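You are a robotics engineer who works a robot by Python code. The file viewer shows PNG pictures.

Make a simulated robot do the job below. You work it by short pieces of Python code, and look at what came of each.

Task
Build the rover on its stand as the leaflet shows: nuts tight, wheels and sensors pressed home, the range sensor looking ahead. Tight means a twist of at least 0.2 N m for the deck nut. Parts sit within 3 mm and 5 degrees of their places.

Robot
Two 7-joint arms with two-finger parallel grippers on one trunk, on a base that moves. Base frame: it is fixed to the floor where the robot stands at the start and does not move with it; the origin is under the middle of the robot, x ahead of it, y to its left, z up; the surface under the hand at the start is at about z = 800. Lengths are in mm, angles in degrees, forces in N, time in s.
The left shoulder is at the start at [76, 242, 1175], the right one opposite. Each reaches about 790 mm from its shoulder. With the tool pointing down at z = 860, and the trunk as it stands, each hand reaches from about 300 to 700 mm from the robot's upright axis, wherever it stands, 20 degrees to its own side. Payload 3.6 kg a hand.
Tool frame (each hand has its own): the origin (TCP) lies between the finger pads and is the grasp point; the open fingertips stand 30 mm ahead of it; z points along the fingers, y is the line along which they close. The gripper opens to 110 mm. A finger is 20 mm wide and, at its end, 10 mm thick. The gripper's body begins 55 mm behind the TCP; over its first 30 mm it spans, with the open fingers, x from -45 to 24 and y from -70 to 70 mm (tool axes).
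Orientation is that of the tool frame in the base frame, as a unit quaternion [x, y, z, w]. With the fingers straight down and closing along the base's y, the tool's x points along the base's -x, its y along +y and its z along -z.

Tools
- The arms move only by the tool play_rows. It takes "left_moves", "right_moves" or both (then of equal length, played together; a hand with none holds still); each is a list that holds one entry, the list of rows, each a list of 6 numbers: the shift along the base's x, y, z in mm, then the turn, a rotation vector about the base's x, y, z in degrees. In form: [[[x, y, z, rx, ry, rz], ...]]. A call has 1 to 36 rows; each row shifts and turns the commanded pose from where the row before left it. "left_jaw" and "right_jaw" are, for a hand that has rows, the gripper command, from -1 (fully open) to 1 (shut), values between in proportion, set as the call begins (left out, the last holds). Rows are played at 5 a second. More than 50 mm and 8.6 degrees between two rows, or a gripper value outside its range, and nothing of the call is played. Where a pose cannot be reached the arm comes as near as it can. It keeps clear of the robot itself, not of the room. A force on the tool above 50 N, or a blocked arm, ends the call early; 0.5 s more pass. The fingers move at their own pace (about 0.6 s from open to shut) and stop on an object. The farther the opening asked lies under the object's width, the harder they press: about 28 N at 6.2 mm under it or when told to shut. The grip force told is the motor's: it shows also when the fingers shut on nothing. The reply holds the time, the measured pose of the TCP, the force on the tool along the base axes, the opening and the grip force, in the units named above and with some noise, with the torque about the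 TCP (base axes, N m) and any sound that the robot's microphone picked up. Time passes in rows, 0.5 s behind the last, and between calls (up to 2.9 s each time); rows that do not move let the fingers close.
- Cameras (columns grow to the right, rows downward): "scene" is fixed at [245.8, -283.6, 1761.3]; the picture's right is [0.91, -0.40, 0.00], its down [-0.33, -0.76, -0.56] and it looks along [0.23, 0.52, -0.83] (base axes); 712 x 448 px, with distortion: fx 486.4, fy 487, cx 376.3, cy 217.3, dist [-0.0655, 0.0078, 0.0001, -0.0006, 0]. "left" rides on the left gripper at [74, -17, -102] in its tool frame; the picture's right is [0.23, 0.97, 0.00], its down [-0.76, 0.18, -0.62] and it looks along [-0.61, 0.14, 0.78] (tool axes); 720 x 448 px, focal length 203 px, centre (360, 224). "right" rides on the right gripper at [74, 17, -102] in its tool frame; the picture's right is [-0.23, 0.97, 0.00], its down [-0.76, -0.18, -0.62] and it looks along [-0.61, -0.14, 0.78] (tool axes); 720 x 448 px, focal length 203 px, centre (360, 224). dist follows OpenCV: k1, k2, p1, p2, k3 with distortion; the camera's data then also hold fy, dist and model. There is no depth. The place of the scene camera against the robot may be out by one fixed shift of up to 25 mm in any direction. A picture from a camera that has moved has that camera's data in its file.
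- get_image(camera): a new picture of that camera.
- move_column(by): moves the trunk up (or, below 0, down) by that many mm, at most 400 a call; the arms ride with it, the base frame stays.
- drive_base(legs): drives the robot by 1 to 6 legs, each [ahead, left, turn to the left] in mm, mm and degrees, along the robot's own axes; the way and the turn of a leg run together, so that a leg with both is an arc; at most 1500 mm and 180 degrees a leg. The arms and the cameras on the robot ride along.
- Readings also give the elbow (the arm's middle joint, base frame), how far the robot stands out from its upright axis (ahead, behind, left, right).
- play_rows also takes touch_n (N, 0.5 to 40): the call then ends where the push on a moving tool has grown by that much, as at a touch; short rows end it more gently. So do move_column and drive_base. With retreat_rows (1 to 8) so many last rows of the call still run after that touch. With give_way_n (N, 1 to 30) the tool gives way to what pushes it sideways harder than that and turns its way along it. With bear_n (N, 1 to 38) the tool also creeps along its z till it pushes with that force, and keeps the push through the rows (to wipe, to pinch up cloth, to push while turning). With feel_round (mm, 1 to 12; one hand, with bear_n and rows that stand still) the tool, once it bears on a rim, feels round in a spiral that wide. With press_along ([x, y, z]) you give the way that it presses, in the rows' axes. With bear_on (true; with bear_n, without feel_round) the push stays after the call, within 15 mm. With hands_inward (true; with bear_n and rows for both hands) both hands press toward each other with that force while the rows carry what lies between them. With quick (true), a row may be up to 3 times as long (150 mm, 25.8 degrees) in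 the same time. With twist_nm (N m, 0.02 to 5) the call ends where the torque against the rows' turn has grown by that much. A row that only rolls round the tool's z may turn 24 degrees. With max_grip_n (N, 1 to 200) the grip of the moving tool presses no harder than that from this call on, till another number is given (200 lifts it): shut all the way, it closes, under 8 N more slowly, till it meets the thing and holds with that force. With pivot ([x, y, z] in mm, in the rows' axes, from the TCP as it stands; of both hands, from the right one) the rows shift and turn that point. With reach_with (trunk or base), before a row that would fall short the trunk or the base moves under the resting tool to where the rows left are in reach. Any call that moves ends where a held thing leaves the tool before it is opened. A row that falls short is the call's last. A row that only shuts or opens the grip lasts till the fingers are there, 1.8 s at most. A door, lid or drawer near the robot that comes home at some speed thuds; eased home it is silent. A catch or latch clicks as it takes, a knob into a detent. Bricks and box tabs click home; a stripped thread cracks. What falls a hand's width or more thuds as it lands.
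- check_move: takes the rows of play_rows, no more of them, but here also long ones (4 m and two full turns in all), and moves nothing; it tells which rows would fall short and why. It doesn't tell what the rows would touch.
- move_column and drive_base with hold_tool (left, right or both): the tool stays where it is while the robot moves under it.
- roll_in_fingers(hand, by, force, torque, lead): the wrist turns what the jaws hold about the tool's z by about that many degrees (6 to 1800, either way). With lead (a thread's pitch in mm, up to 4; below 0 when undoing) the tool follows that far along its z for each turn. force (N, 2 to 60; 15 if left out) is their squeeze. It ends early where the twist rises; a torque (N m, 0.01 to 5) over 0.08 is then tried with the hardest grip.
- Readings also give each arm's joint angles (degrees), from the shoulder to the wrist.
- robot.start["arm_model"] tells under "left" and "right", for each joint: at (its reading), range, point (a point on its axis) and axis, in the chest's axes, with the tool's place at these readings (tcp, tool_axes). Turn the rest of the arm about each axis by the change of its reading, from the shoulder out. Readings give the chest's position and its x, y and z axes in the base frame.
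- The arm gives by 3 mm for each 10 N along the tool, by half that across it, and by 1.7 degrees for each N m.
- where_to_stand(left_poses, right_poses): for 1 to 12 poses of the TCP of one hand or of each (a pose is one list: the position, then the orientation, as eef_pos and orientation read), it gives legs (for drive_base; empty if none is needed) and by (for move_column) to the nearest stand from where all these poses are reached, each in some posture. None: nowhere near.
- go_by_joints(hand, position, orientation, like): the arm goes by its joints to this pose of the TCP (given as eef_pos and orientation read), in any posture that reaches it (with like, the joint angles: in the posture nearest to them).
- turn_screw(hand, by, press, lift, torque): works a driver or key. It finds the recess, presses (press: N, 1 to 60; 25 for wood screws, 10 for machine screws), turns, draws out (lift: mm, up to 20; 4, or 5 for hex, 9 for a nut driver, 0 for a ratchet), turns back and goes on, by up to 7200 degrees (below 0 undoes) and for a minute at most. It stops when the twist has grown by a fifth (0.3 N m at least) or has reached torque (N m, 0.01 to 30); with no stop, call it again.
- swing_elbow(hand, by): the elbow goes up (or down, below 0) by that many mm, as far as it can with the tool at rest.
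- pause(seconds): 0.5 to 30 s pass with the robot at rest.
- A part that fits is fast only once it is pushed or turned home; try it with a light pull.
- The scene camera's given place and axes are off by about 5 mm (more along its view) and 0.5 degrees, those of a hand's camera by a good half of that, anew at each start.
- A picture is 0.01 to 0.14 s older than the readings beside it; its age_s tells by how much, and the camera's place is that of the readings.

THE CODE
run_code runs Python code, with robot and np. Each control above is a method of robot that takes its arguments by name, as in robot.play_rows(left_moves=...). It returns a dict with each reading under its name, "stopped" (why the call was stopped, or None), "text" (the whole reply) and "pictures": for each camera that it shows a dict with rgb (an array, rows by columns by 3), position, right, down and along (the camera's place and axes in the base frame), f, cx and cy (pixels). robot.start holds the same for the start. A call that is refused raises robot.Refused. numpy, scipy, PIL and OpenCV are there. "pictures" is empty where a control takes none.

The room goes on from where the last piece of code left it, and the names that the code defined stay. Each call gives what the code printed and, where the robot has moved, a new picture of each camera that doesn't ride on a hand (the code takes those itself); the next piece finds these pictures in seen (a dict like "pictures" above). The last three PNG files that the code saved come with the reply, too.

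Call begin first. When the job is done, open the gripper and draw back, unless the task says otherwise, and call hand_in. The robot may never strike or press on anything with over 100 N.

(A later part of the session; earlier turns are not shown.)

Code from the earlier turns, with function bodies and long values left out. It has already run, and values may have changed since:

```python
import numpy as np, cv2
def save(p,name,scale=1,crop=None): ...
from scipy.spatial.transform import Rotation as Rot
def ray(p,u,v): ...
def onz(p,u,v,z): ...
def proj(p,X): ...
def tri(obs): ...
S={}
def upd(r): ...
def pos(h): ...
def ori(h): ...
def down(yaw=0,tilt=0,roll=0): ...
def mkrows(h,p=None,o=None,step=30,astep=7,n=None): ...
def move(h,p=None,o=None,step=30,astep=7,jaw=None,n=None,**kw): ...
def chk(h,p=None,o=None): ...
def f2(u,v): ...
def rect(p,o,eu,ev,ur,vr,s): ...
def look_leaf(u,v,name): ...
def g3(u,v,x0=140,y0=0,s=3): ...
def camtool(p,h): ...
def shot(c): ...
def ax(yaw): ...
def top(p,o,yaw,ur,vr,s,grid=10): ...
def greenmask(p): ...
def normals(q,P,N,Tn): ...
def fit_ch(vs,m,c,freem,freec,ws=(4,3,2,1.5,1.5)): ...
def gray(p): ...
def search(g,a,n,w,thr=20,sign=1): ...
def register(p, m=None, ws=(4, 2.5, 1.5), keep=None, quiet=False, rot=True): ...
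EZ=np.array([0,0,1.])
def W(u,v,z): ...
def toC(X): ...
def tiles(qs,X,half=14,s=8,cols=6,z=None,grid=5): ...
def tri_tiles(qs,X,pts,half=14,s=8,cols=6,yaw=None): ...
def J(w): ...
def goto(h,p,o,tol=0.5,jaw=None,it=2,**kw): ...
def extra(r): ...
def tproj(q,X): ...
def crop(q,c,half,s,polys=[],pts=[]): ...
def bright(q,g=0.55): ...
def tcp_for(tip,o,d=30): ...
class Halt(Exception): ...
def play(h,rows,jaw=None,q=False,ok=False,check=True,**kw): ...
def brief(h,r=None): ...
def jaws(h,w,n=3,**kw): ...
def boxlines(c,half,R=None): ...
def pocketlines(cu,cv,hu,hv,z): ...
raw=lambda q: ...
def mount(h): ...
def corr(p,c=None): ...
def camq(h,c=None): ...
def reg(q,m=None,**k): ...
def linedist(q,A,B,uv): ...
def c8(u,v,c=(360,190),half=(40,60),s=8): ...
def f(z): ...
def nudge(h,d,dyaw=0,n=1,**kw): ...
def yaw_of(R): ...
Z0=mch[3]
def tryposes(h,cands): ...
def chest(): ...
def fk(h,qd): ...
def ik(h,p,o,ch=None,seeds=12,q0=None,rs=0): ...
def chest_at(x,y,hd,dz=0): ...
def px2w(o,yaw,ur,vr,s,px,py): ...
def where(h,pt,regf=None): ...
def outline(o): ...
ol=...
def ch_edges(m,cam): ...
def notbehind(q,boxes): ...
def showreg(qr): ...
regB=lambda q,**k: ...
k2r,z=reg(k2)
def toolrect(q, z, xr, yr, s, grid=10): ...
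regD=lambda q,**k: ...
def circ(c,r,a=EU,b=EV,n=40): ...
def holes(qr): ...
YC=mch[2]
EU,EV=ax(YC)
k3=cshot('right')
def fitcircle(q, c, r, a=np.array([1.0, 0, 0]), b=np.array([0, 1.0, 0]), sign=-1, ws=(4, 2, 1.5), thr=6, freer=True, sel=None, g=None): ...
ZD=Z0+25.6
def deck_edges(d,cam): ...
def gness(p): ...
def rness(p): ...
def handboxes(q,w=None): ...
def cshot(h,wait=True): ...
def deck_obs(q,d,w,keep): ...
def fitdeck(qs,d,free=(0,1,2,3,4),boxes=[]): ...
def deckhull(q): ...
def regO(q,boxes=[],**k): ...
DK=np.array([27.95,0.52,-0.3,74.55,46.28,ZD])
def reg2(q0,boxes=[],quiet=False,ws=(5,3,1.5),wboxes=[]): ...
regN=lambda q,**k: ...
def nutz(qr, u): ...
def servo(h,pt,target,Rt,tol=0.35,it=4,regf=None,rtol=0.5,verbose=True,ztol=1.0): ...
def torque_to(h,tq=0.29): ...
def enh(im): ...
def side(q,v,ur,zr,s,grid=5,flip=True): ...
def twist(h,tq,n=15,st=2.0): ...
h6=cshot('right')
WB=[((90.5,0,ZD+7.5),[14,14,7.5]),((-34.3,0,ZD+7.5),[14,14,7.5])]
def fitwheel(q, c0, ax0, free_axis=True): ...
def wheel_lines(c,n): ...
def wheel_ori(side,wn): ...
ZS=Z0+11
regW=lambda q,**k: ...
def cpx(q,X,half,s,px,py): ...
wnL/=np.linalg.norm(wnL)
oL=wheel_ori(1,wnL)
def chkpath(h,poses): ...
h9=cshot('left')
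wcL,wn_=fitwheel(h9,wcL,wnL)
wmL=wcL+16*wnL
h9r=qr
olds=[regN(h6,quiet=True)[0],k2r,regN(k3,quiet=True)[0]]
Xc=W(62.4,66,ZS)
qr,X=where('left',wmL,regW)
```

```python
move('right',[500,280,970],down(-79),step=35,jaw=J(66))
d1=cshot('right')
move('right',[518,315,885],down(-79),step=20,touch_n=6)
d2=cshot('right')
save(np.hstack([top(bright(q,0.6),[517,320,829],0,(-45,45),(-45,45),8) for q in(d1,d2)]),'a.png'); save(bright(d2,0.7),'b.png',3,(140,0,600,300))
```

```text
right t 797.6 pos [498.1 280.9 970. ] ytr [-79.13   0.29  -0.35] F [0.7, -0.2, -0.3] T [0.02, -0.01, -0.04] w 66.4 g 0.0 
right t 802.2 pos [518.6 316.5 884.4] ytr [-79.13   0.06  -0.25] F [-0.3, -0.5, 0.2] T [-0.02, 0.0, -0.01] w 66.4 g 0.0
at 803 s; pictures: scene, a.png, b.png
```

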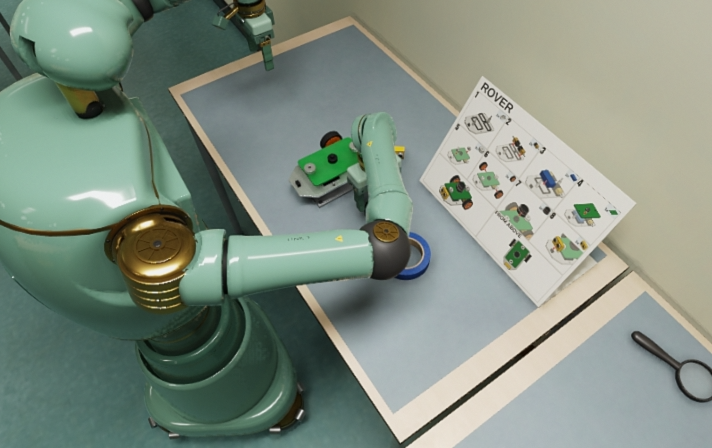

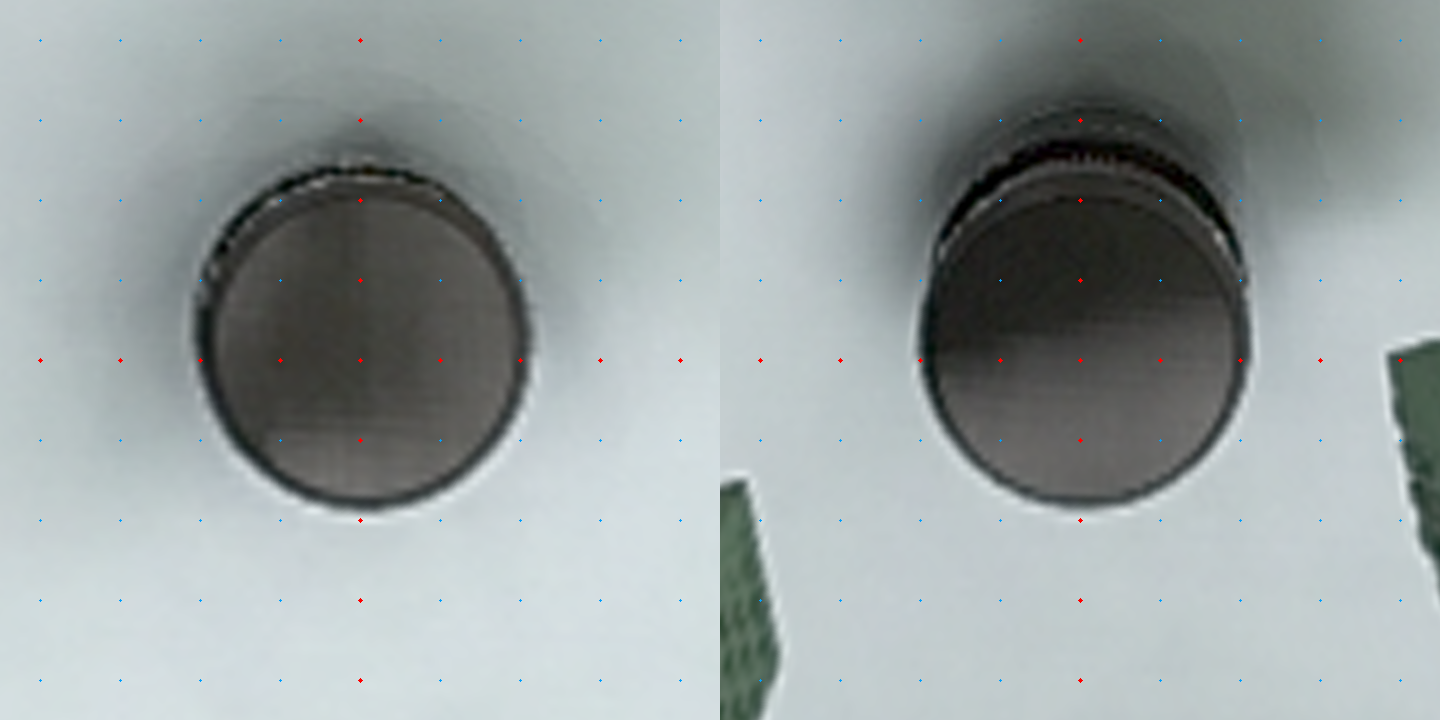

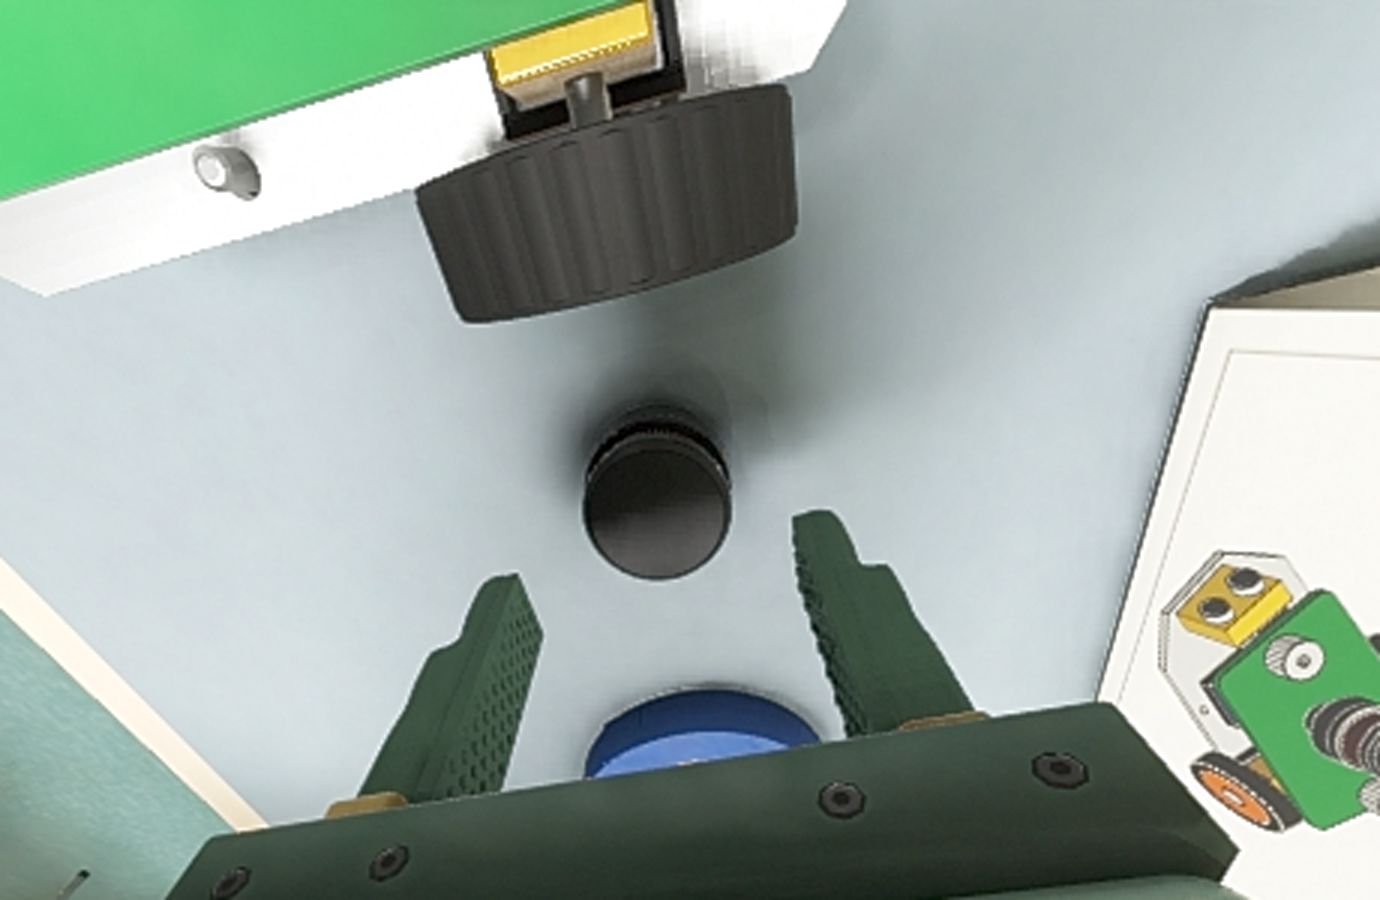

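```python
move('right',[517.7,321.7,865],down(-79),step=8,touch_n=4)
move('right',[517.7,321.7,839],down(-79),step=4,touch_n=4)
jaws('right',0,max_grip_n=200)
gL=cshot('right'); brief('right')
move('right',pos('right')-10*EV+[0,0,50],step=10)
move('right',pos('right')+[0,0,70],step=20)
gL2=cshot('right')
save(np.hstack([bright({'rgb':toolrect(q,10,(-30,40),(-30,30),11,5)},0.55)['rgb'] for q in(gL,gL2)]),'a.png')
```

```text
right t 804.0 pos [518.1 320.5 865.3] ytr [-79.13   0.05   0.48] F [-0.5, 0.4, 0.2] T [-0.03, 0.02, 0.03] w 66.4 g 0.0 
right t 805.8 pos [517.5 321.8 836.8] ytr [-78.72   0.02   0.16] F [0.3, 0.7, 1.0] T [0.0, 0.01, 0.04] w 66.4 g 0.2 
right t 806.8 pos [518.  321.2 838. ] ytr [-78.72  -0.     0.  ] F [0.7, -0.5, -0.6] T [0.01, -0.01, -0.02] w 42.7 g 27.8 
right t 807.4 pos [518.  321.3 838.1] ytr [-78.72  -0.     0.  ] F [-0.7, -0.1, -0.2] T [-0.01, -0.04, -0.01] w 42.7 g 28.2 
right t 809.0 pos [520.1 312.1 885.7] ytr [-78.88  -0.09  -0.07] F [0.2, 0.5, 0.0] T [0.0, -0.01, 0.04] w 42.7 g 27.7 
right t 810.2 pos [519.3 313.9 958.5] ytr [-78.88  -0.07   0.09] F [-0.5, -0.1, -1.0] T [0.01, -0.01, 0.04] w 42.7 g 27.8
at 811 s; pictures: scene, a.png
```

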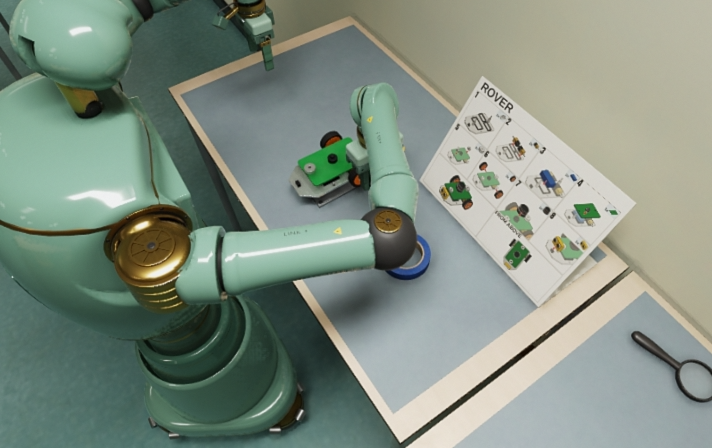

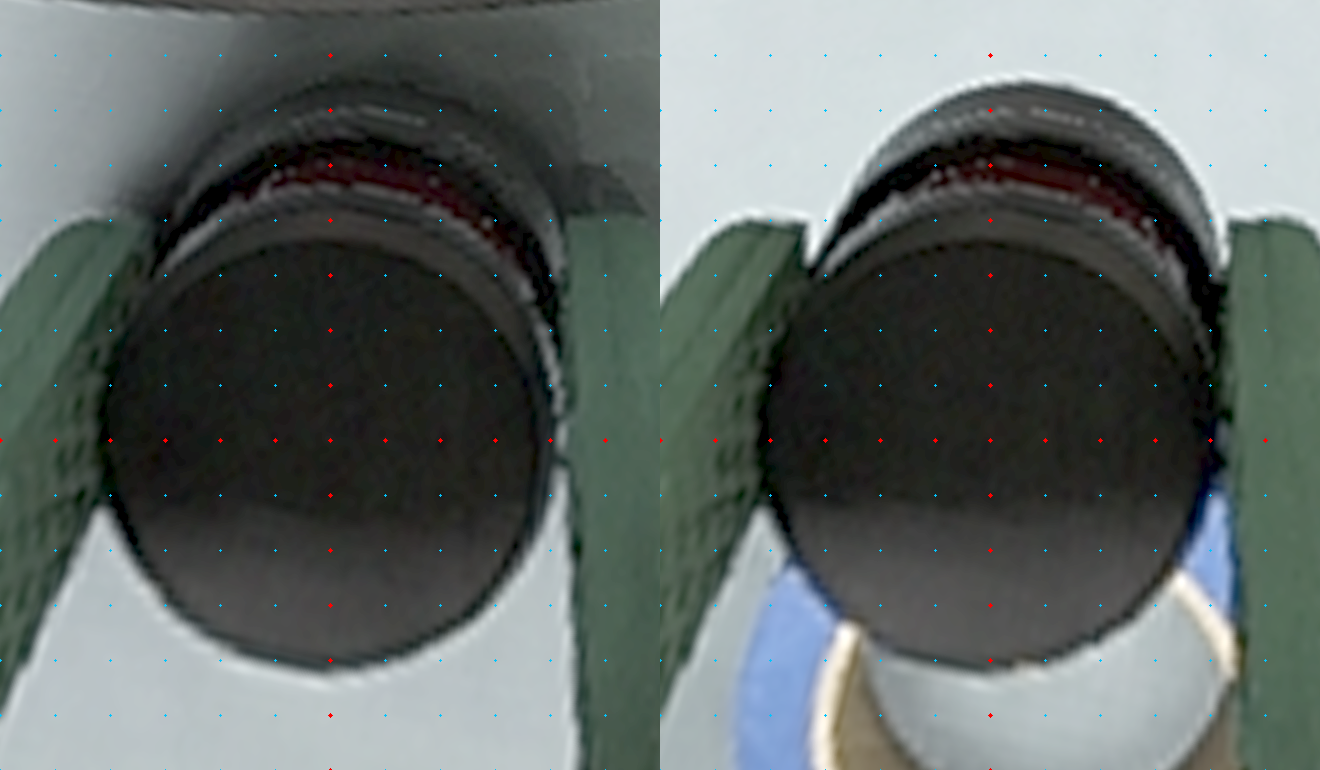

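```python
lb=np.array([0,-0.3,37.7]); lbox=[((0,0,23),[22.5,22.5,15])]
regL=lambda q,**k: reg2(q,lbox,**k)
move('right',W(28,-42,955),down(-79),step=20)
q=cshot('right'); qr,z=regL(q); DK2=fitdeck([qr],DK,free=(0,1,2),boxes=lbox)
hubc=(DK[0],DK[1])
ls=[(proj(qr,circ(W(*hubc,z_),r)),(255,0,0)) for z_,r in((ZD,12),(ZD+11.3,12),(ZD+19.3,6))]
save(crop(bright(qr,0.6),proj(qr,W(*hubc,ZD+10))[0],(40,35),11,ls),'a.png')
save(crop(qr,(360,140),(220,140),3,[],[(a,(255,0,0)) for a in proj(qr,np.vstack([deck_edges(DK,qr['position'])[0],outline(ol)[0]]))]),'b.png')
```

```text
right t 812.3 pos [476.8 408.8 954. ] ytr [-78.88   0.09   0.07] F [-0.7, 0.9, 0.4] T [-0.01, 0.01, -0.03] w 42.7 g 28.1 
reg [-0.65  0.63  1.26  0.04  0.01  0.5 ] n 26 34 rms 0.30
deck [ 27.87   0.87  -0.71  74.55  46.28 881.04] 35 rms 0.36
at 813 s; pictures: scene, a.png, b.png
```

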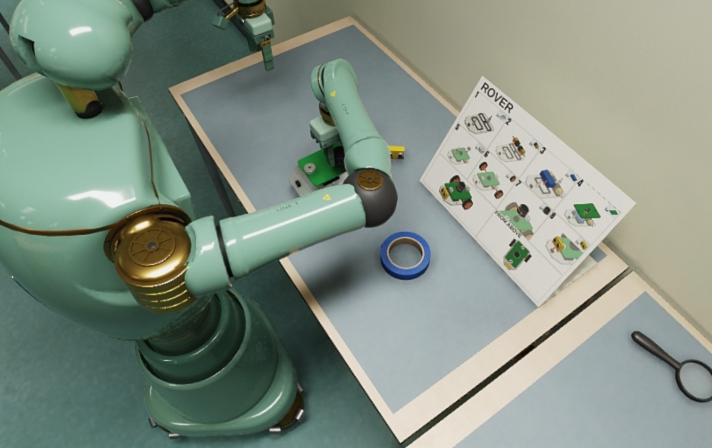

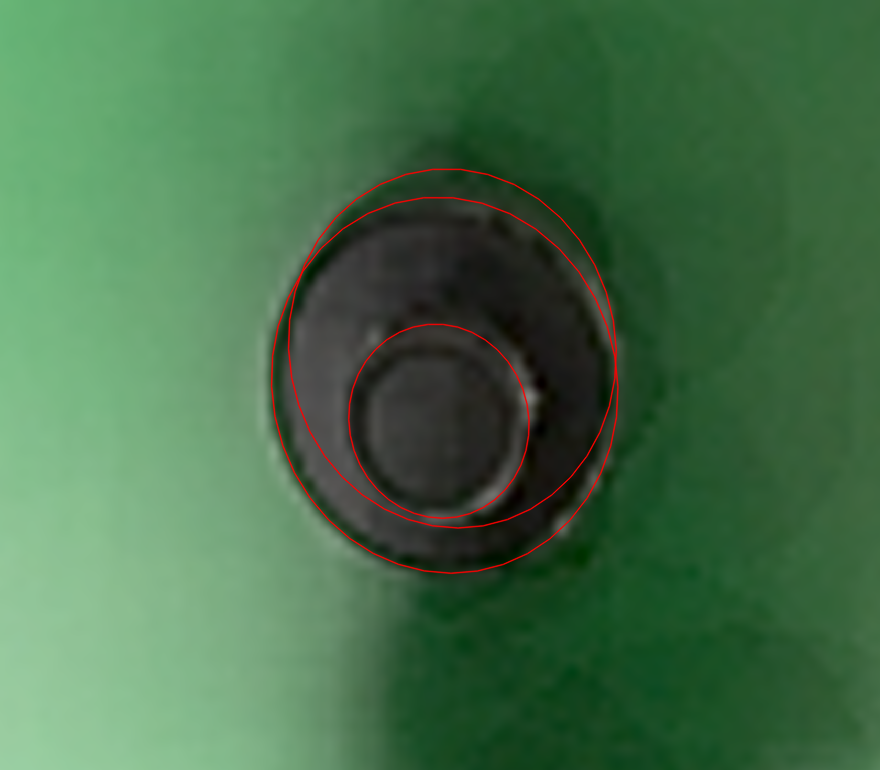

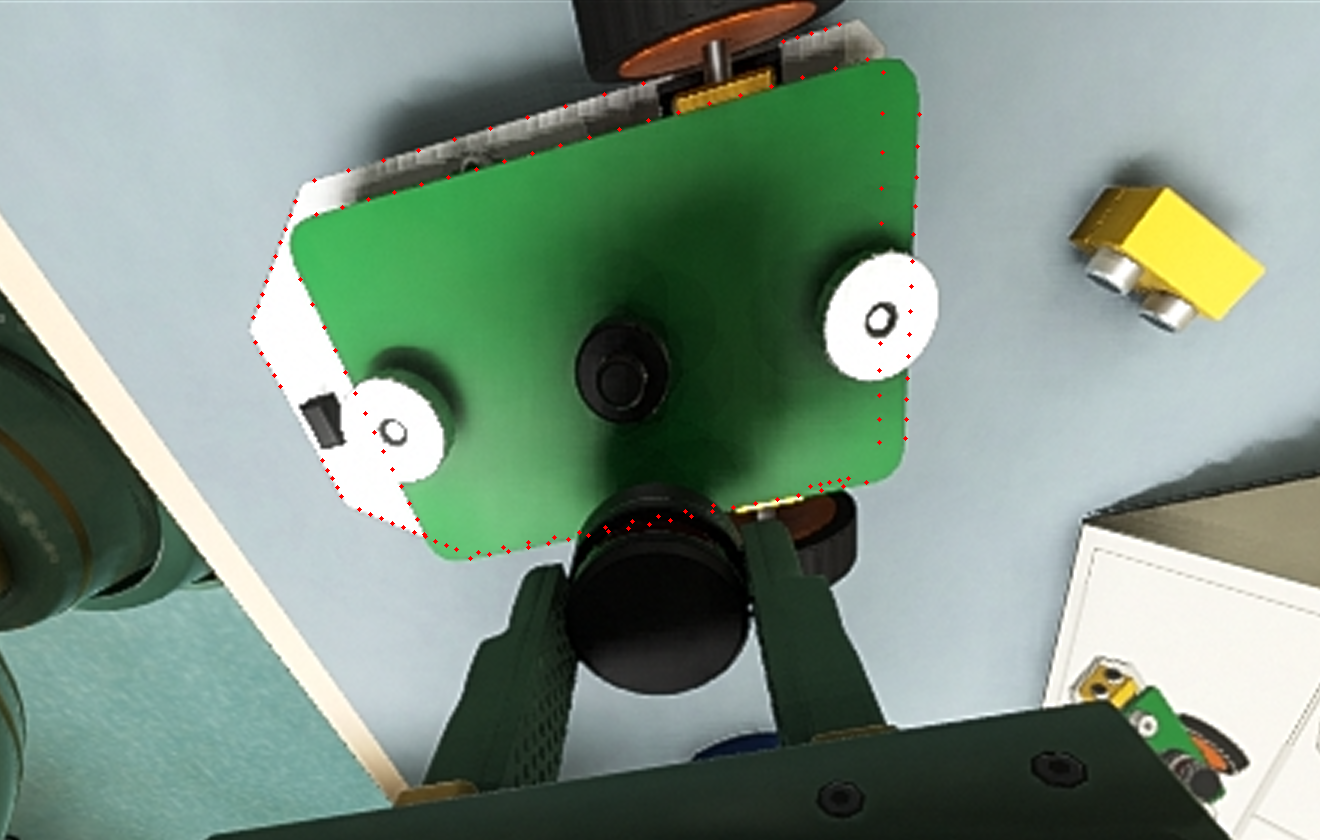

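```python
DK[2]=-0.5
move('right',W(28,0,948),down(-79),step=12)
qr=servo('right',lb,W(27.9,0.3,ZD+19.3+3),down(-79),regf=regL,tol=0.5,it=3)
r=play('right',[[0,0,-1,0,0,0]]*17,touch_n=4,ok=True)
qr,X=where('right',lb,regL)
save(crop(bright(qr,0.7),(360,180),(110,80),5),'a.png')
```

```text
right t 814.0 pos [467.7 449.  949.1] ytr [-78.88   0.09   0.07] F [-0.1, -0.8, -0.6] T [0.01, 0.03, 0.0] w 42.7 g 28.0 
reg [-1.23  0.33  1.11 -0.01  0.    0.65] n 28 26 rms 0.22
  err uvz [ 1.77  0.17 -9.17] rot [-0.07 -0.09 -0.77]
reg [-1.16  1.17  0.35 -0.01 -0.    0.57] n 29 27 rms 0.30
  err uvz [-1.73 -0.74  0.58] rot [ 0.12 -0.23  0.29]
reg [-0.33  0.11  0.74 -0.01 -0.    0.54] n 26 27 rms 0.40
  err uvz [ 0.68  0.31 -0.61] rot [ 0.12 -0.23 -0.25]
reg [-1.35  0.66  0.77 -0.01 -0.    0.45] n 28 26 rms 0.43
  err uvz [0.15 0.19 0.17] rot [-0.11  0.4   0.32]
right t 817.8 pos [469.1 448.8 940.1] ytr [-79.77  -0.04   0.41] F [0.3, 0.1, -0.7] T [-0.01, 0.01, 0.03] w 42.7 g 28.2 
   > heard: snap
   > stopped in row 14 (right hand): the force on the tool changed by as much as was asked; the commanded pose now lies on the row's line, as far along as the tool got
right t 821.0 pos [468.5 450.1 929. ] ytr [-79.86   0.1    0.23] F [-0.1, -0.6, -1.7] T [-0.04, 0.01, -0.02] w 42.7 g 28.0 STOP
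reg [-0.87 -0.23  1.43 -0.01  0.01  0.5 ] n 29 27 rms 0.27
part at [ 27.57   0.33 892.73]
at 822 s; pictures: scene, a.png
```

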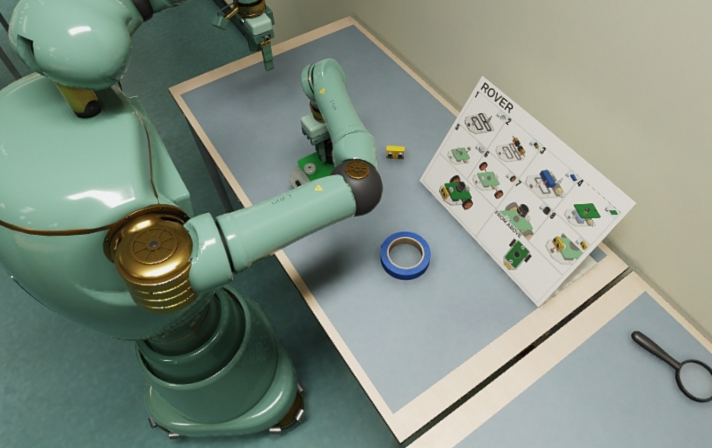

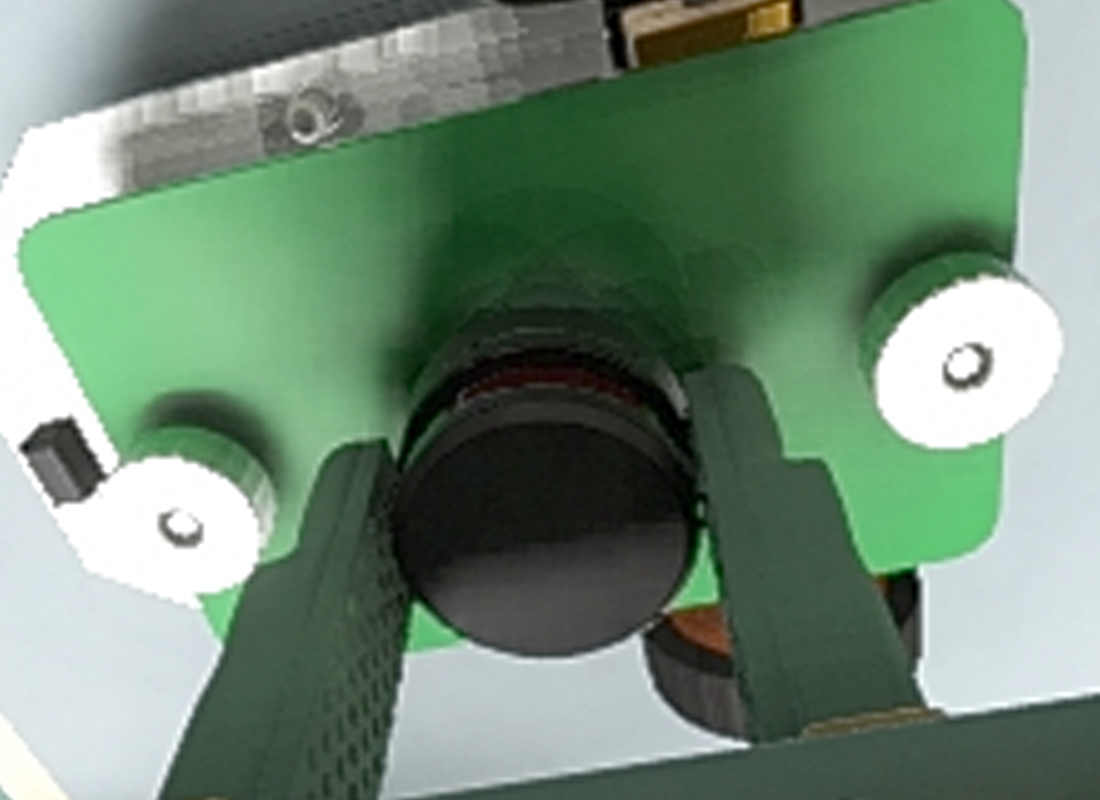

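```python
r=play('right',[[0,0,-0.6,0,0,0]]*14,touch_n=12,ok=True)
qr,X=where('right',lb,regL); brief('right')
if S['right_contact_force'][2]>4: nudge('right',[0,0,1.5])
jaws('right',56)
move('right',pos('right')+[0,0,60],step=10)
WB.append(((28,0,907),[23,23,16]))
move('right',[570,420,975],down(-60),step=25,jaw=J(80))
s1=cshot('right'); save(top(s1,[645,445,830],0,(-50,50),(-50,50),7),'a.png'); save(s1,'b.png',2,(0,0,720,320))
for yaw in (-25,-115,65,155):
    print(yaw,[(round(a),b.round().tolist(),round(e[2])) for a,b,e in ik('right',[645,445,842],down(yaw),seeds=5)][:3])
    print('  L',[(round(a),b.round().tolist(),round(e[2])) for a,b,e in ik('left',[645,445,842],down(yaw),seeds=5)][:3])
```

```text
> stopped in row 9 (right hand): the force on the tool changed by as much as was asked; the commanded pose now lies on the row's line, as far along as the tool got
right t 823.9 pos [468.5 450.1 929. ] ytr [-79.86   0.1    0.23] F [-2.0, -0.2, 0.5] T [-0.05, 0.03, -0.01] w 42.7 g 27.5 STOP
reg [-0.86 -0.33  1.42 -0.    0.01  0.49] n 29 27 rms 0.27
part at [ 27.57   0.32 892.72]
right t 824.4 pos [468.5 450.1 929. ] ytr [-79.86   0.1    0.23] F [-1.2, -0.6, 1.9] T [-0.01, 0.03, -0.02] w 42.7 g 28.5 
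right t 825.3 pos [468.6 449.6 929.4] ytr [-79.86   0.1    0.23] F [0.4, -0.3, 0.1] T [0.01, -0.02, 0.03] w 56.5 g 0.2 
right t 827.1 pos [469.1 449.1 991.3] ytr [-79.86   0.1    0.23] F [0.0, -0.3, -0.8] T [0.02, 0.01, 0.0] w 56.5 g 0.1 
right t 828.7 pos [569.7 419.1 973.6] ytr [-60.    -0.14  -0.21] F [-0.3, -0.6, -0.4] T [-0.02, -0.03, 0.02] w 79.6 g 0.0 
-25 []
  L []
-115 []
  L []
65 []
  L []
155 []
  L []
at 829 s; pictures: scene, a.png, b.png
```

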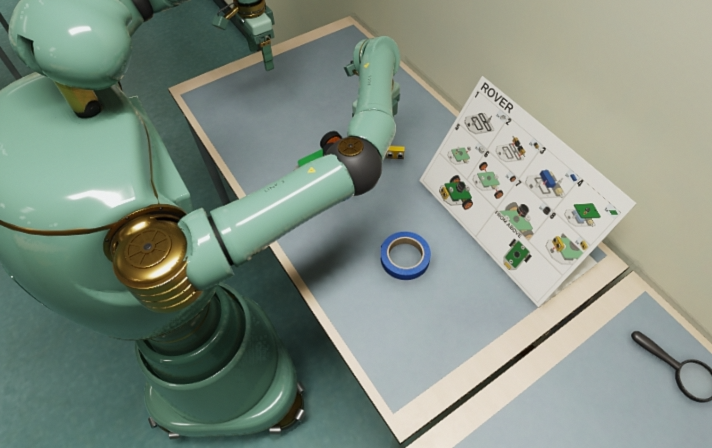

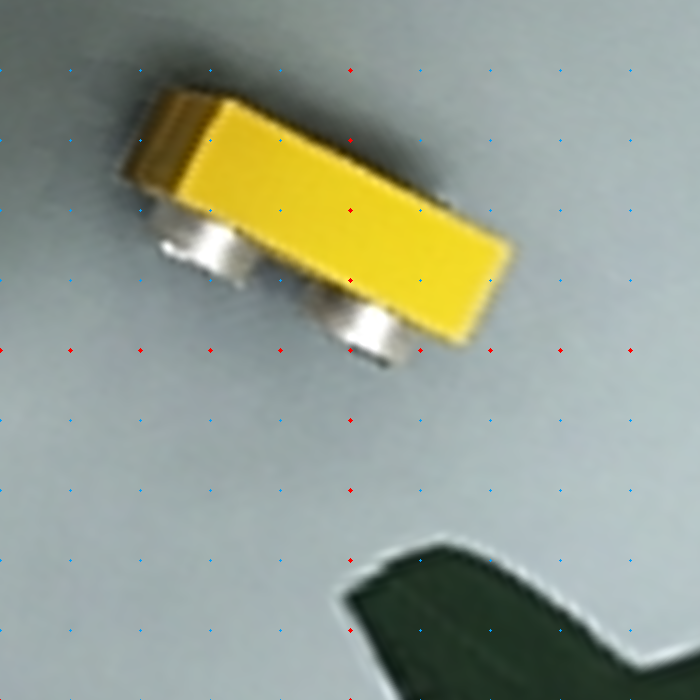

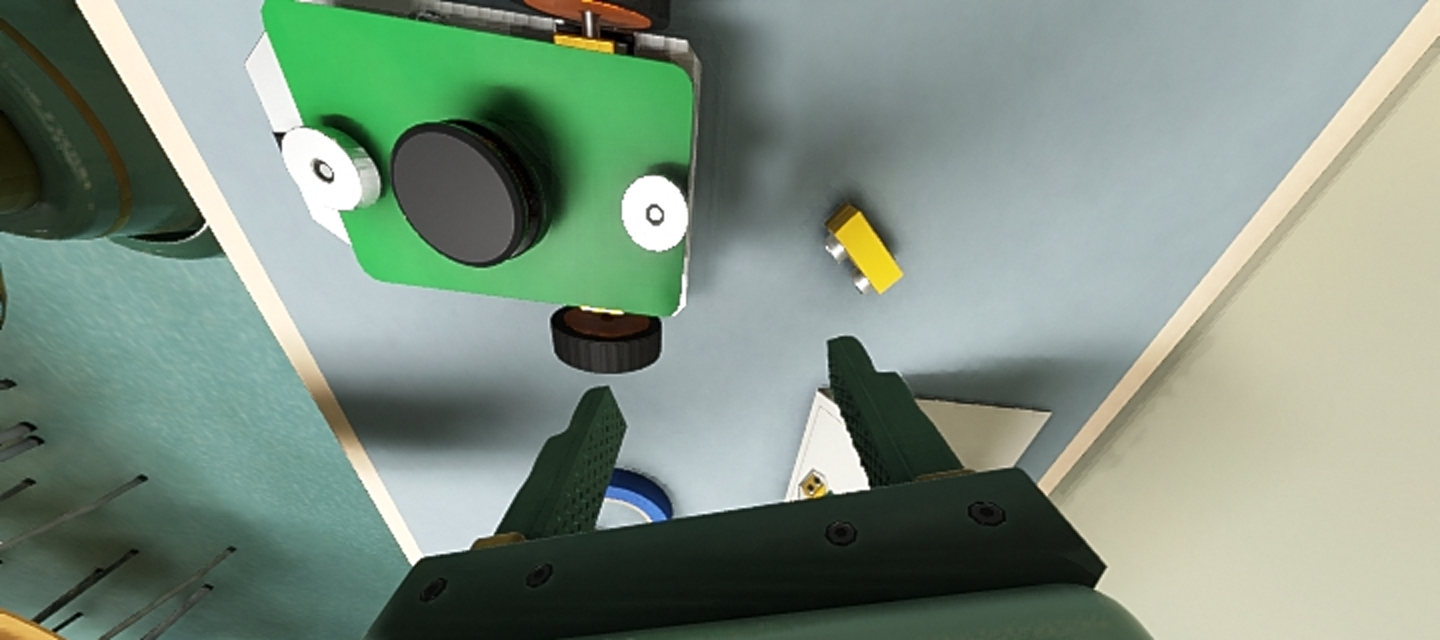

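```python
move('right',[450,100,1020],down(-79),step=35)
for hd in (-3,-8,-14):
    ch=chest_at(0,339,hd); print(hd)
    print('  pick',[(round(a),b.round().tolist(),round(e[2])) for a,b,e in ik('left',[644,463,842],down(63),ch,q0=S['left_joint angles'],seeds=1)][:3])
    print('  put',[(round(a),b.round().tolist(),round(e[2])) for a,b,e in ik('left',W(-70,0,897),down(11),ch,q0=S['left_joint angles'],seeds=1)][:3])
print(S['left_joint angles'])
```

```text
right t 831.6 pos [ 449.3  101.3 1022.1] ytr [-78.39  -0.14   0.18] F [0.4, -0.5, -0.2] T [-0.01, 0.0, -0.01] w 79.6 g 0.2 
-3
  pick [(33, [76.0, 10.0, -65.0, 42.0, 93.0, -104.0, 126.0], 1066)]
  put [(18, [76.0, 36.0, -83.0, 126.0, 110.0, -117.0, 141.0], 1072)]
-8
  pick [(39, [75.0, 22.0, -68.0, 54.0, 98.0, -104.0, 133.0], 1062)]
  put [(14, [77.0, 43.0, -86.0, 130.0, 108.0, -112.0, 143.0], 1086)]
-14
  pick [(36, [82.0, 35.0, -86.0, 65.0, 108.0, -93.0, 136.0], 1096)]
  put [(8, [74.0, 51.0, -83.0, 136.0, 107.0, -113.0, 146.0], 1085)]
[83.4, 60.6, -61.8, 109.7, 138.2, -135.4, 97.9]
at 832 s; pictures: scene
```

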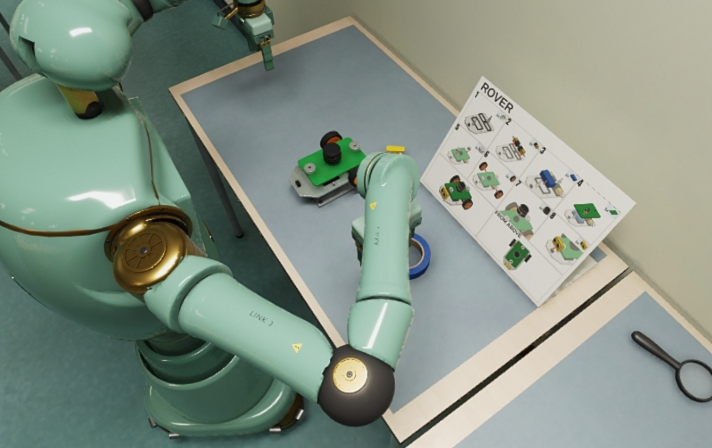

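```python
r=upd(robot.drive_base(legs=[[0,0,-14.5]])); extra(r); print(S['robot x, y, heading'])
os_=down(62.9)
move('left',[620,480,1000],os_,step=30,jaw=J(68))
move('left',[644.1,463.4,895],os_,step=15,touch_n=6)
s2=cshot('left'); print(S['left_joint angles'])
save(top(s2,[644.1,463.4,830],-27.1,(-45,45),(-40,40),10,5),'a.png')
```

```text
[-4.8, 332.8, -4.6]
left t 835.6 pos [ 619.9  480.6 1000.5] ytr [63.09  0.1  -0.06] F [0.3, -0.2, -0.6] T [0.02, -0.03, -0.02] w 67.9 g 0.1 
left t 840.6 pos [643.  461.6 895.6] ytr [62.83  0.1  -0.06] F [-0.6, -0.3, 0.6] T [0.01, 0.04, -0.03] w 67.9 g 0.0 
[83.8, 16.1, -75.2, 49.2, 106.2, -106.9, 132.8]
at 841 s; pictures: scene, a.png
```

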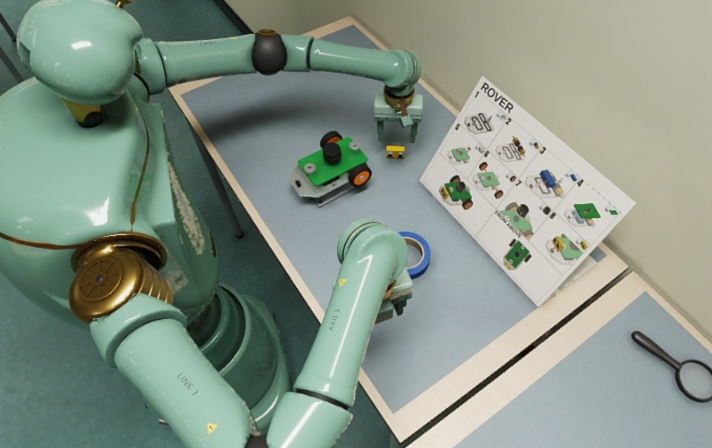

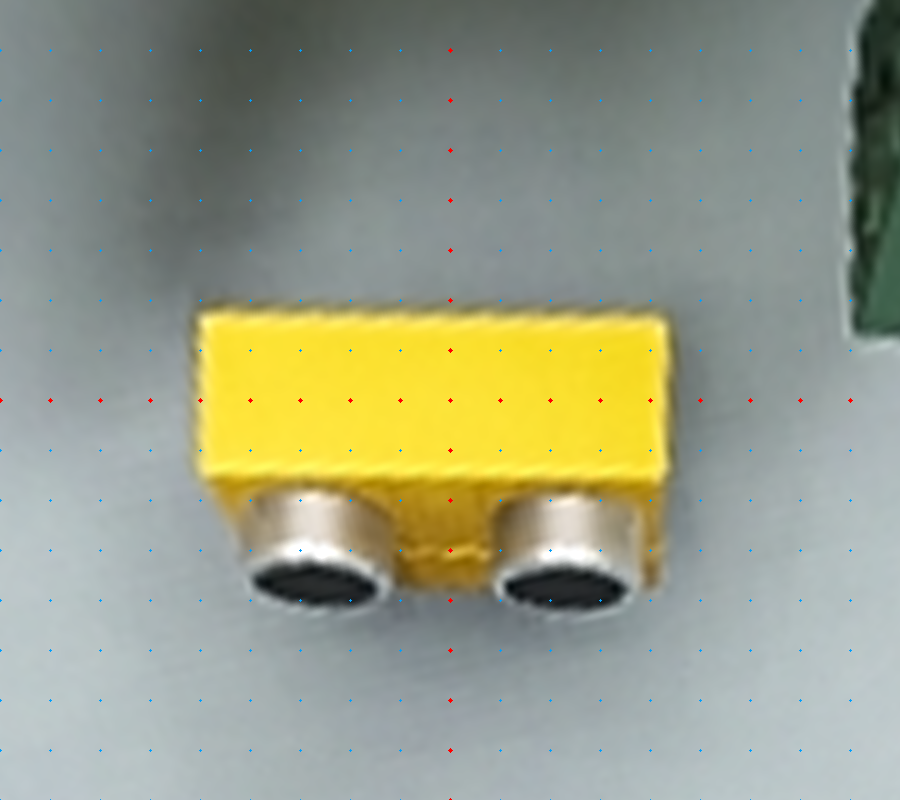

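```python
os_=down(62.4)
move('left',[642.6,463.3,868],os_,step=8,touch_n=4)
move('left',[642.6,463.3,839],os_,step=4,touch_n=4)
jaws('left',0,max_grip_n=200)
gS=cshot('left'); brief('left')
move('left',pos('left')+[0,0,50],step=10)
move('left',pos('left')+[-20,0,85],step=20)
gS2=cshot('left')
sc_=np.array([0,0,22.4]); sh=[8,23,16]
save(np.hstack([crop(q,(360,195),(48,50),7,[(tproj(q,l),(255,0,0)) for l in boxlines(sc_,sh)]) for q in(gS,gS2)]),'a.png')
save(toolrect(gS2,6.4,(-20,35),(-32,32),14,5),'b.png')
```

```text
left t 842.6 pos [642.2 463.8 868.5] ytr [62.42  0.16  0.04] F [-0.2, -0.5, -0.2] T [-0.01, 0.02, 0.01] w 67.9 g 0.1 
left t 845.1 pos [642.4 461.3 838.9] ytr [62.42 -0.51  0.04] F [-0.8, 0.1, 0.1] T [-0.01, 0.01, 0.04] w 67.9 g 0.2 
left t 846.1 pos [642.  460.8 838. ] ytr [62.42 -0.45  0.14] F [-0.7, 0.2, -0.7] T [0.0, 0.01, -0.04] w 45.2 g 28.1 
left t 846.6 pos [642.1 460.8 838. ] ytr [62.42 -0.45  0.14] F [-0.9, 0.4, -0.2] T [0.02, 0.0, 0.01] w 45.2 g 27.7 
left t 848.0 pos [642.7 461.5 888.8] ytr [62.42 -0.45  0.14] F [-0.7, 0.0, -1.8] T [-0.01, -0.01, -0.01] w 45.2 g 27.8 
left t 849.4 pos [621.4 461.9 974.7] ytr [62.42 -0.35  0.08] F [-0.4, 1.0, -0.2] T [-0.03, 0.0, 0.01] w 45.2 g 27.7
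at 850 s; pictures: scene, a.png, b.png
```

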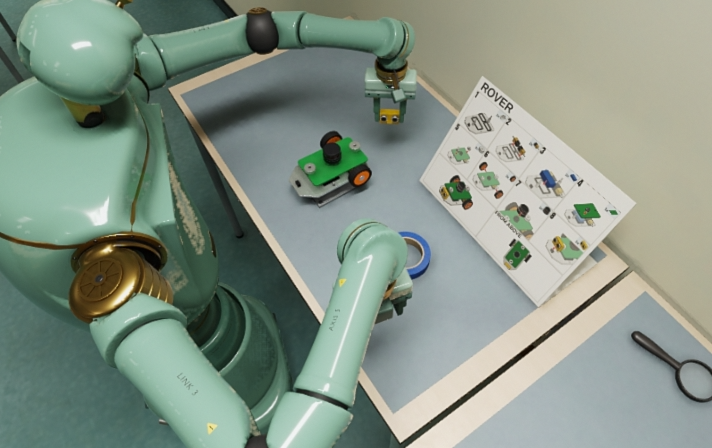

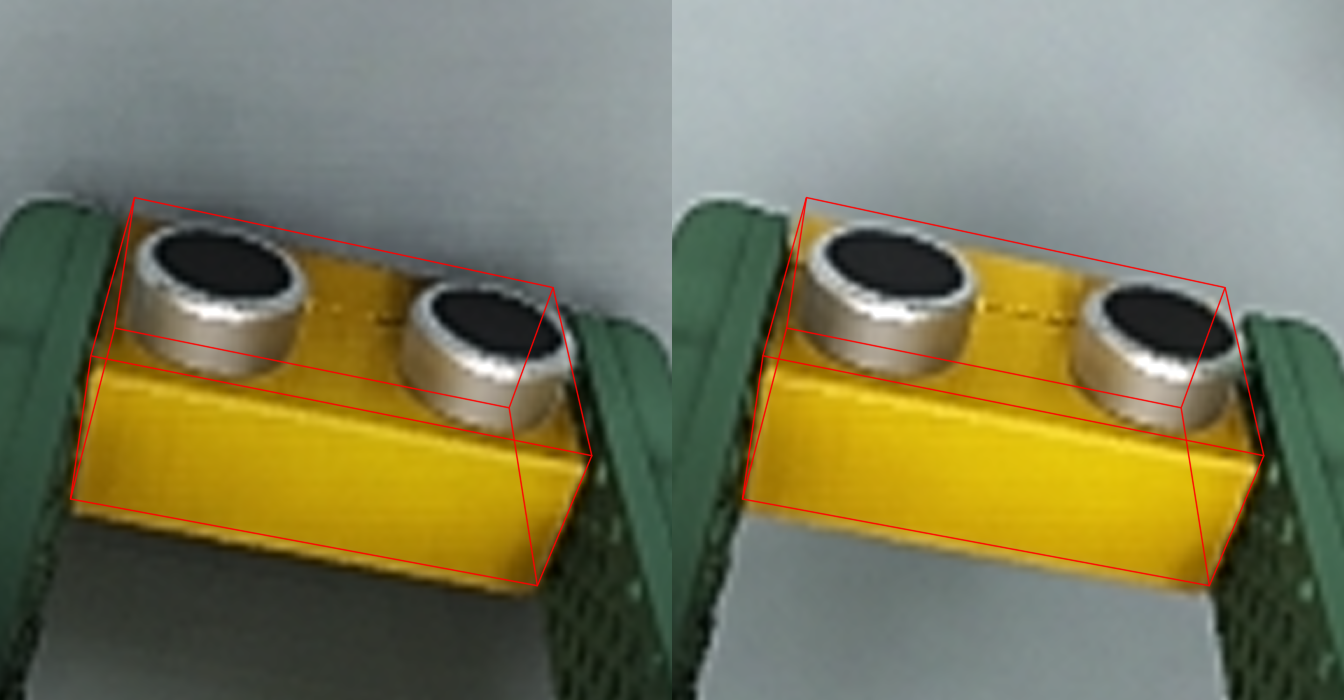

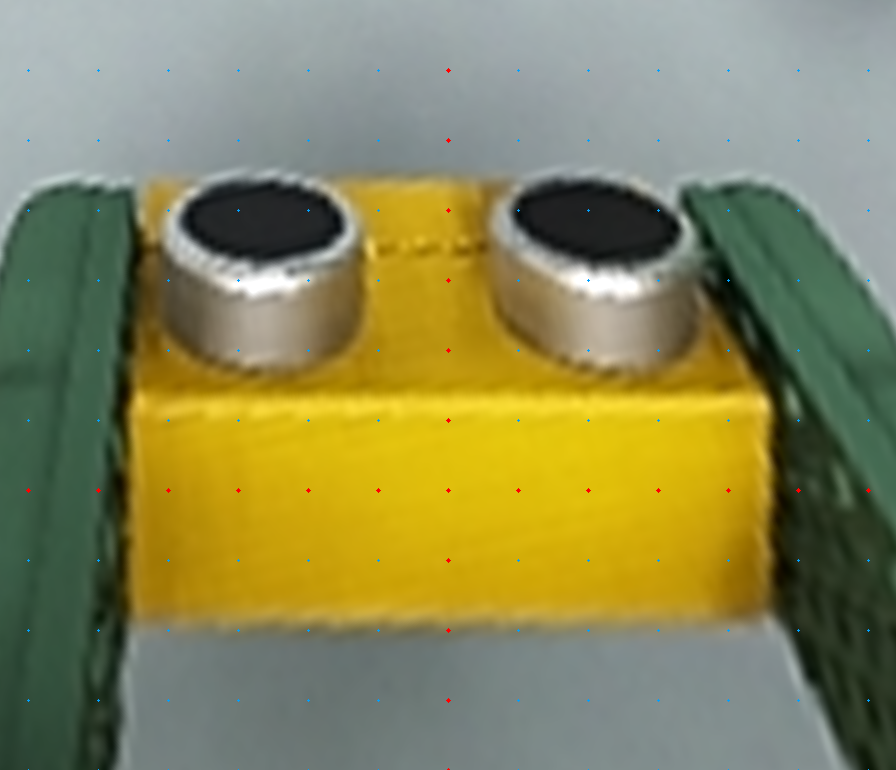

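```python
sb=np.array([-1.5,0.25,38]); sbox=[((2,0,22),[12.5,23.5,16.5])]
regS=lambda q,**k: reg2(q,sbox,**k)
oS=down(YC)
print(chkpath('left',[(W(60,20,995),down(40)),(W(-70,0,995),oS),(W(-70,0,890),oS)]))
move('left',W(60,20,995),down(40),step=25)
move('left',W(-72,0,995),oS,step=25)
move('left',W(-72,0,950),oS,step=12)
q=cshot('left'); qr,z=regS(q,ws=(8,5,3,1.5)); print(S['left_joint angles'])
Ry=Rot.from_euler('z',YC,degrees=True)
pegl=[(proj(qr,l),(255,0,0)) for l in boxlines(W(-70.3,0,Z0+5),[4,6.8,5],Ry)]
save(crop(qr,(360,150),(130,110),4,pegl,[(a,(255,0,0)) for a in proj(qr,np.vstack([deck_edges(DK,qr['position'])[0],outline(ol)[0]]))]),'b.png')
save(crop(qr,proj(qr,W(-70.3,0,Z0+5))[0],(20,20),16,pegl),'a.png')
```

```text
every row is in reach
True
left t 851.6 pos [495.9 476.3 993.7] ytr [40.13  0.12  0.32] F [0.1, -0.5, 0.1] T [0.01, 0.01, -0.01] w 45.2 g 28.0 
left t 853.3 pos [371.5 428.8 995.7] ytr [10.67  0.09 -0.24] F [0.3, 0.3, -1.3] T [-0.03, 0.02, 0.0] w 45.2 g 28.6 
left t 854.4 pos [368.5 430.8 948.5] ytr [11.14 -0.01 -0.11] F [-0.6, -0.2, -0.3] T [0.02, 0.01, 0.06] w 45.2 g 27.7 
reg [ 0.11  0.86 -0.49 -0.   -0.    0.15] n 0 22 rms 0.23
[81.2, 37.5, -79.0, 128.8, 121.0, -121.9, 146.7]
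at 855 s; pictures: scene, b.png, a.png
```

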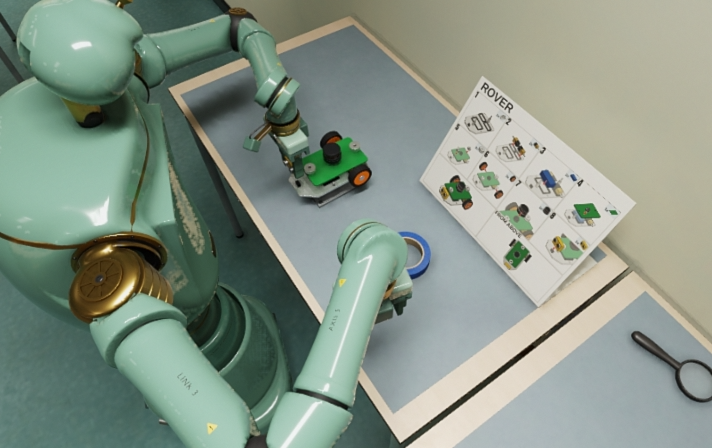

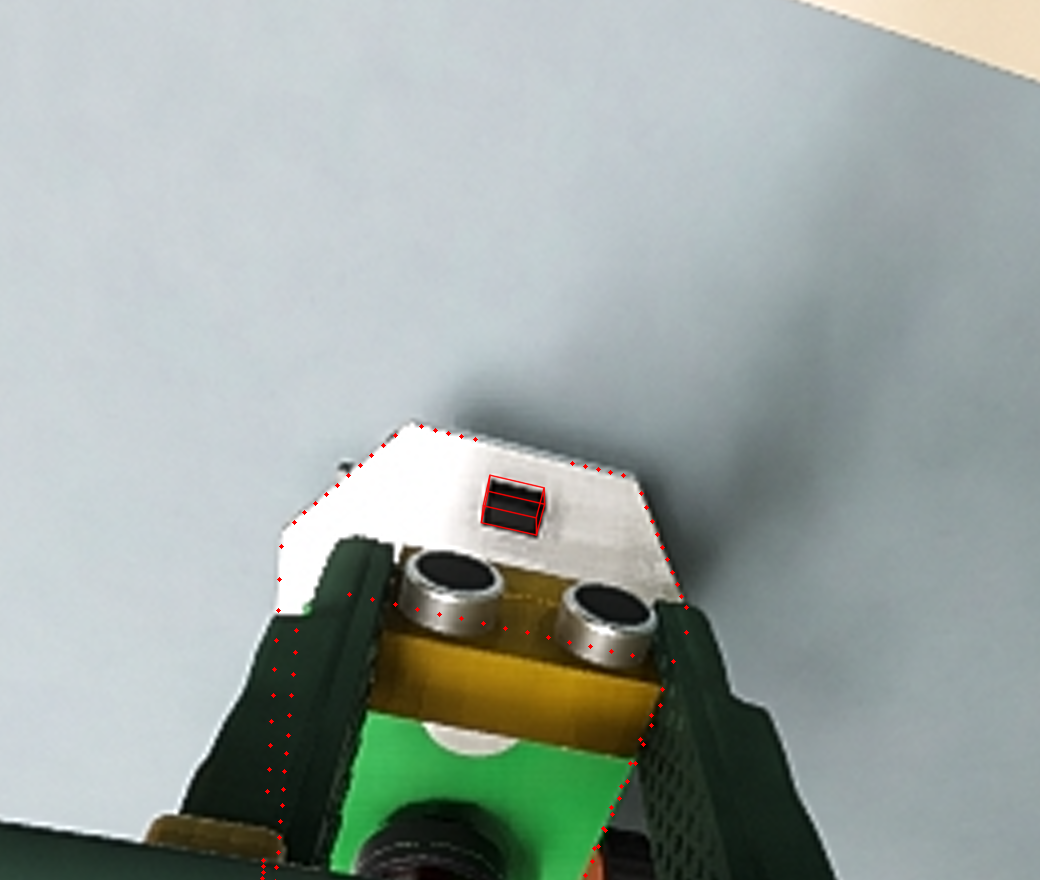

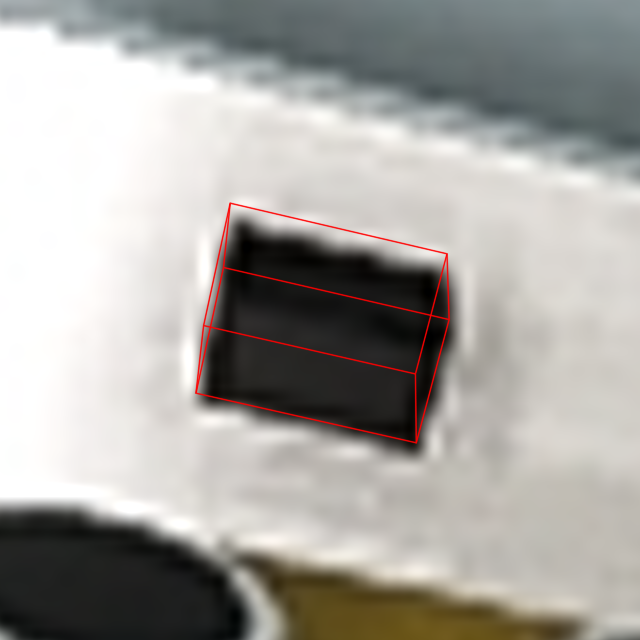

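```python
oS=down(YC+0.3)
move('left',W(-69.7-1.5,0,925),oS,step=8,touch_n=5)
qr=servo('left',sb,W(-69.7,0.15,Z0+14),oS,regf=regS,tol=0.5,it=3,ztol=1.5)
s_a=crop(qr,(360,175),(70,55),5,[(proj(qr,l),(255,0,0)) for l in boxlines(W(-70.3,0,Z0+5),[4,6.8,5],Ry)],[(a,(255,0,0)) for a in proj(qr,outline(ol)[0])])
r=play('left',[[0,0,-1,0,0,0]]*19,touch_n=4,ok=True)
qr,X=where('left',sb,regS)
save(np.hstack([s_a,crop(qr,(360,175),(70,55),5)]),'a.png')
```

```text
left t 856.2 pos [371.2 429.6 925.8] ytr [11.14 -0.13 -0.1 ] F [0.2, -0.5, 0.1] T [0.0, -0.04, 0.01] w 45.2 g 28.4 
reg [-0.77  0.77 -0.07  0.    0.   -0.17] n 0 18 rms 0.29
  err uvz [  0.17  -0.41 -18.59] rot [0.11 0.01 0.34]
reg [-0.19 -3.25  2.25  0.01  0.   -1.69] n 0 13 rms 0.23
  err uvz [-0.63 -0.42 -3.13] rot [-0.25  0.2   1.4 ]
reg [-0.05  0.49 -0.09  0.   -0.   -0.01] n 0 3 rms 0.07
  err uvz [-0.31  0.23  4.43] rot [ 0.02 -0.23 -1.66]
reg [-0.64  0.09  3.44 -0.    0.    0.01] n 0 13 rms 0.17
  err uvz [ 0.38  1.2  -6.21] rot [ 0.01 -0.12 -0.08]
left t 860.6 pos [371.2 429.1 910.2] ytr [11.36 -0.11  0.01] F [-0.3, 0.1, -0.7] T [0.01, -0.01, -0.02] w 45.2 g 27.9 
   > stopped in row 8 (left hand): the force on the tool changed by as much as was asked; the commanded pose now lies on the row's line, as far along as the tool got
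left t 862.7 pos [371.6 429.1 903. ] ytr [11.36 -0.22  0.14] F [-1.2, 1.1, 2.2] T [0.05, 0.01, 0.01] w 45.2 g 28.2 STOP
reg [-0.56  0.68  0.    0.    0.   -0.02] n 0 2 rms 0.02
part at [-69.5   -0.53 865.  ]
at 863 s; pictures: scene, a.png
```

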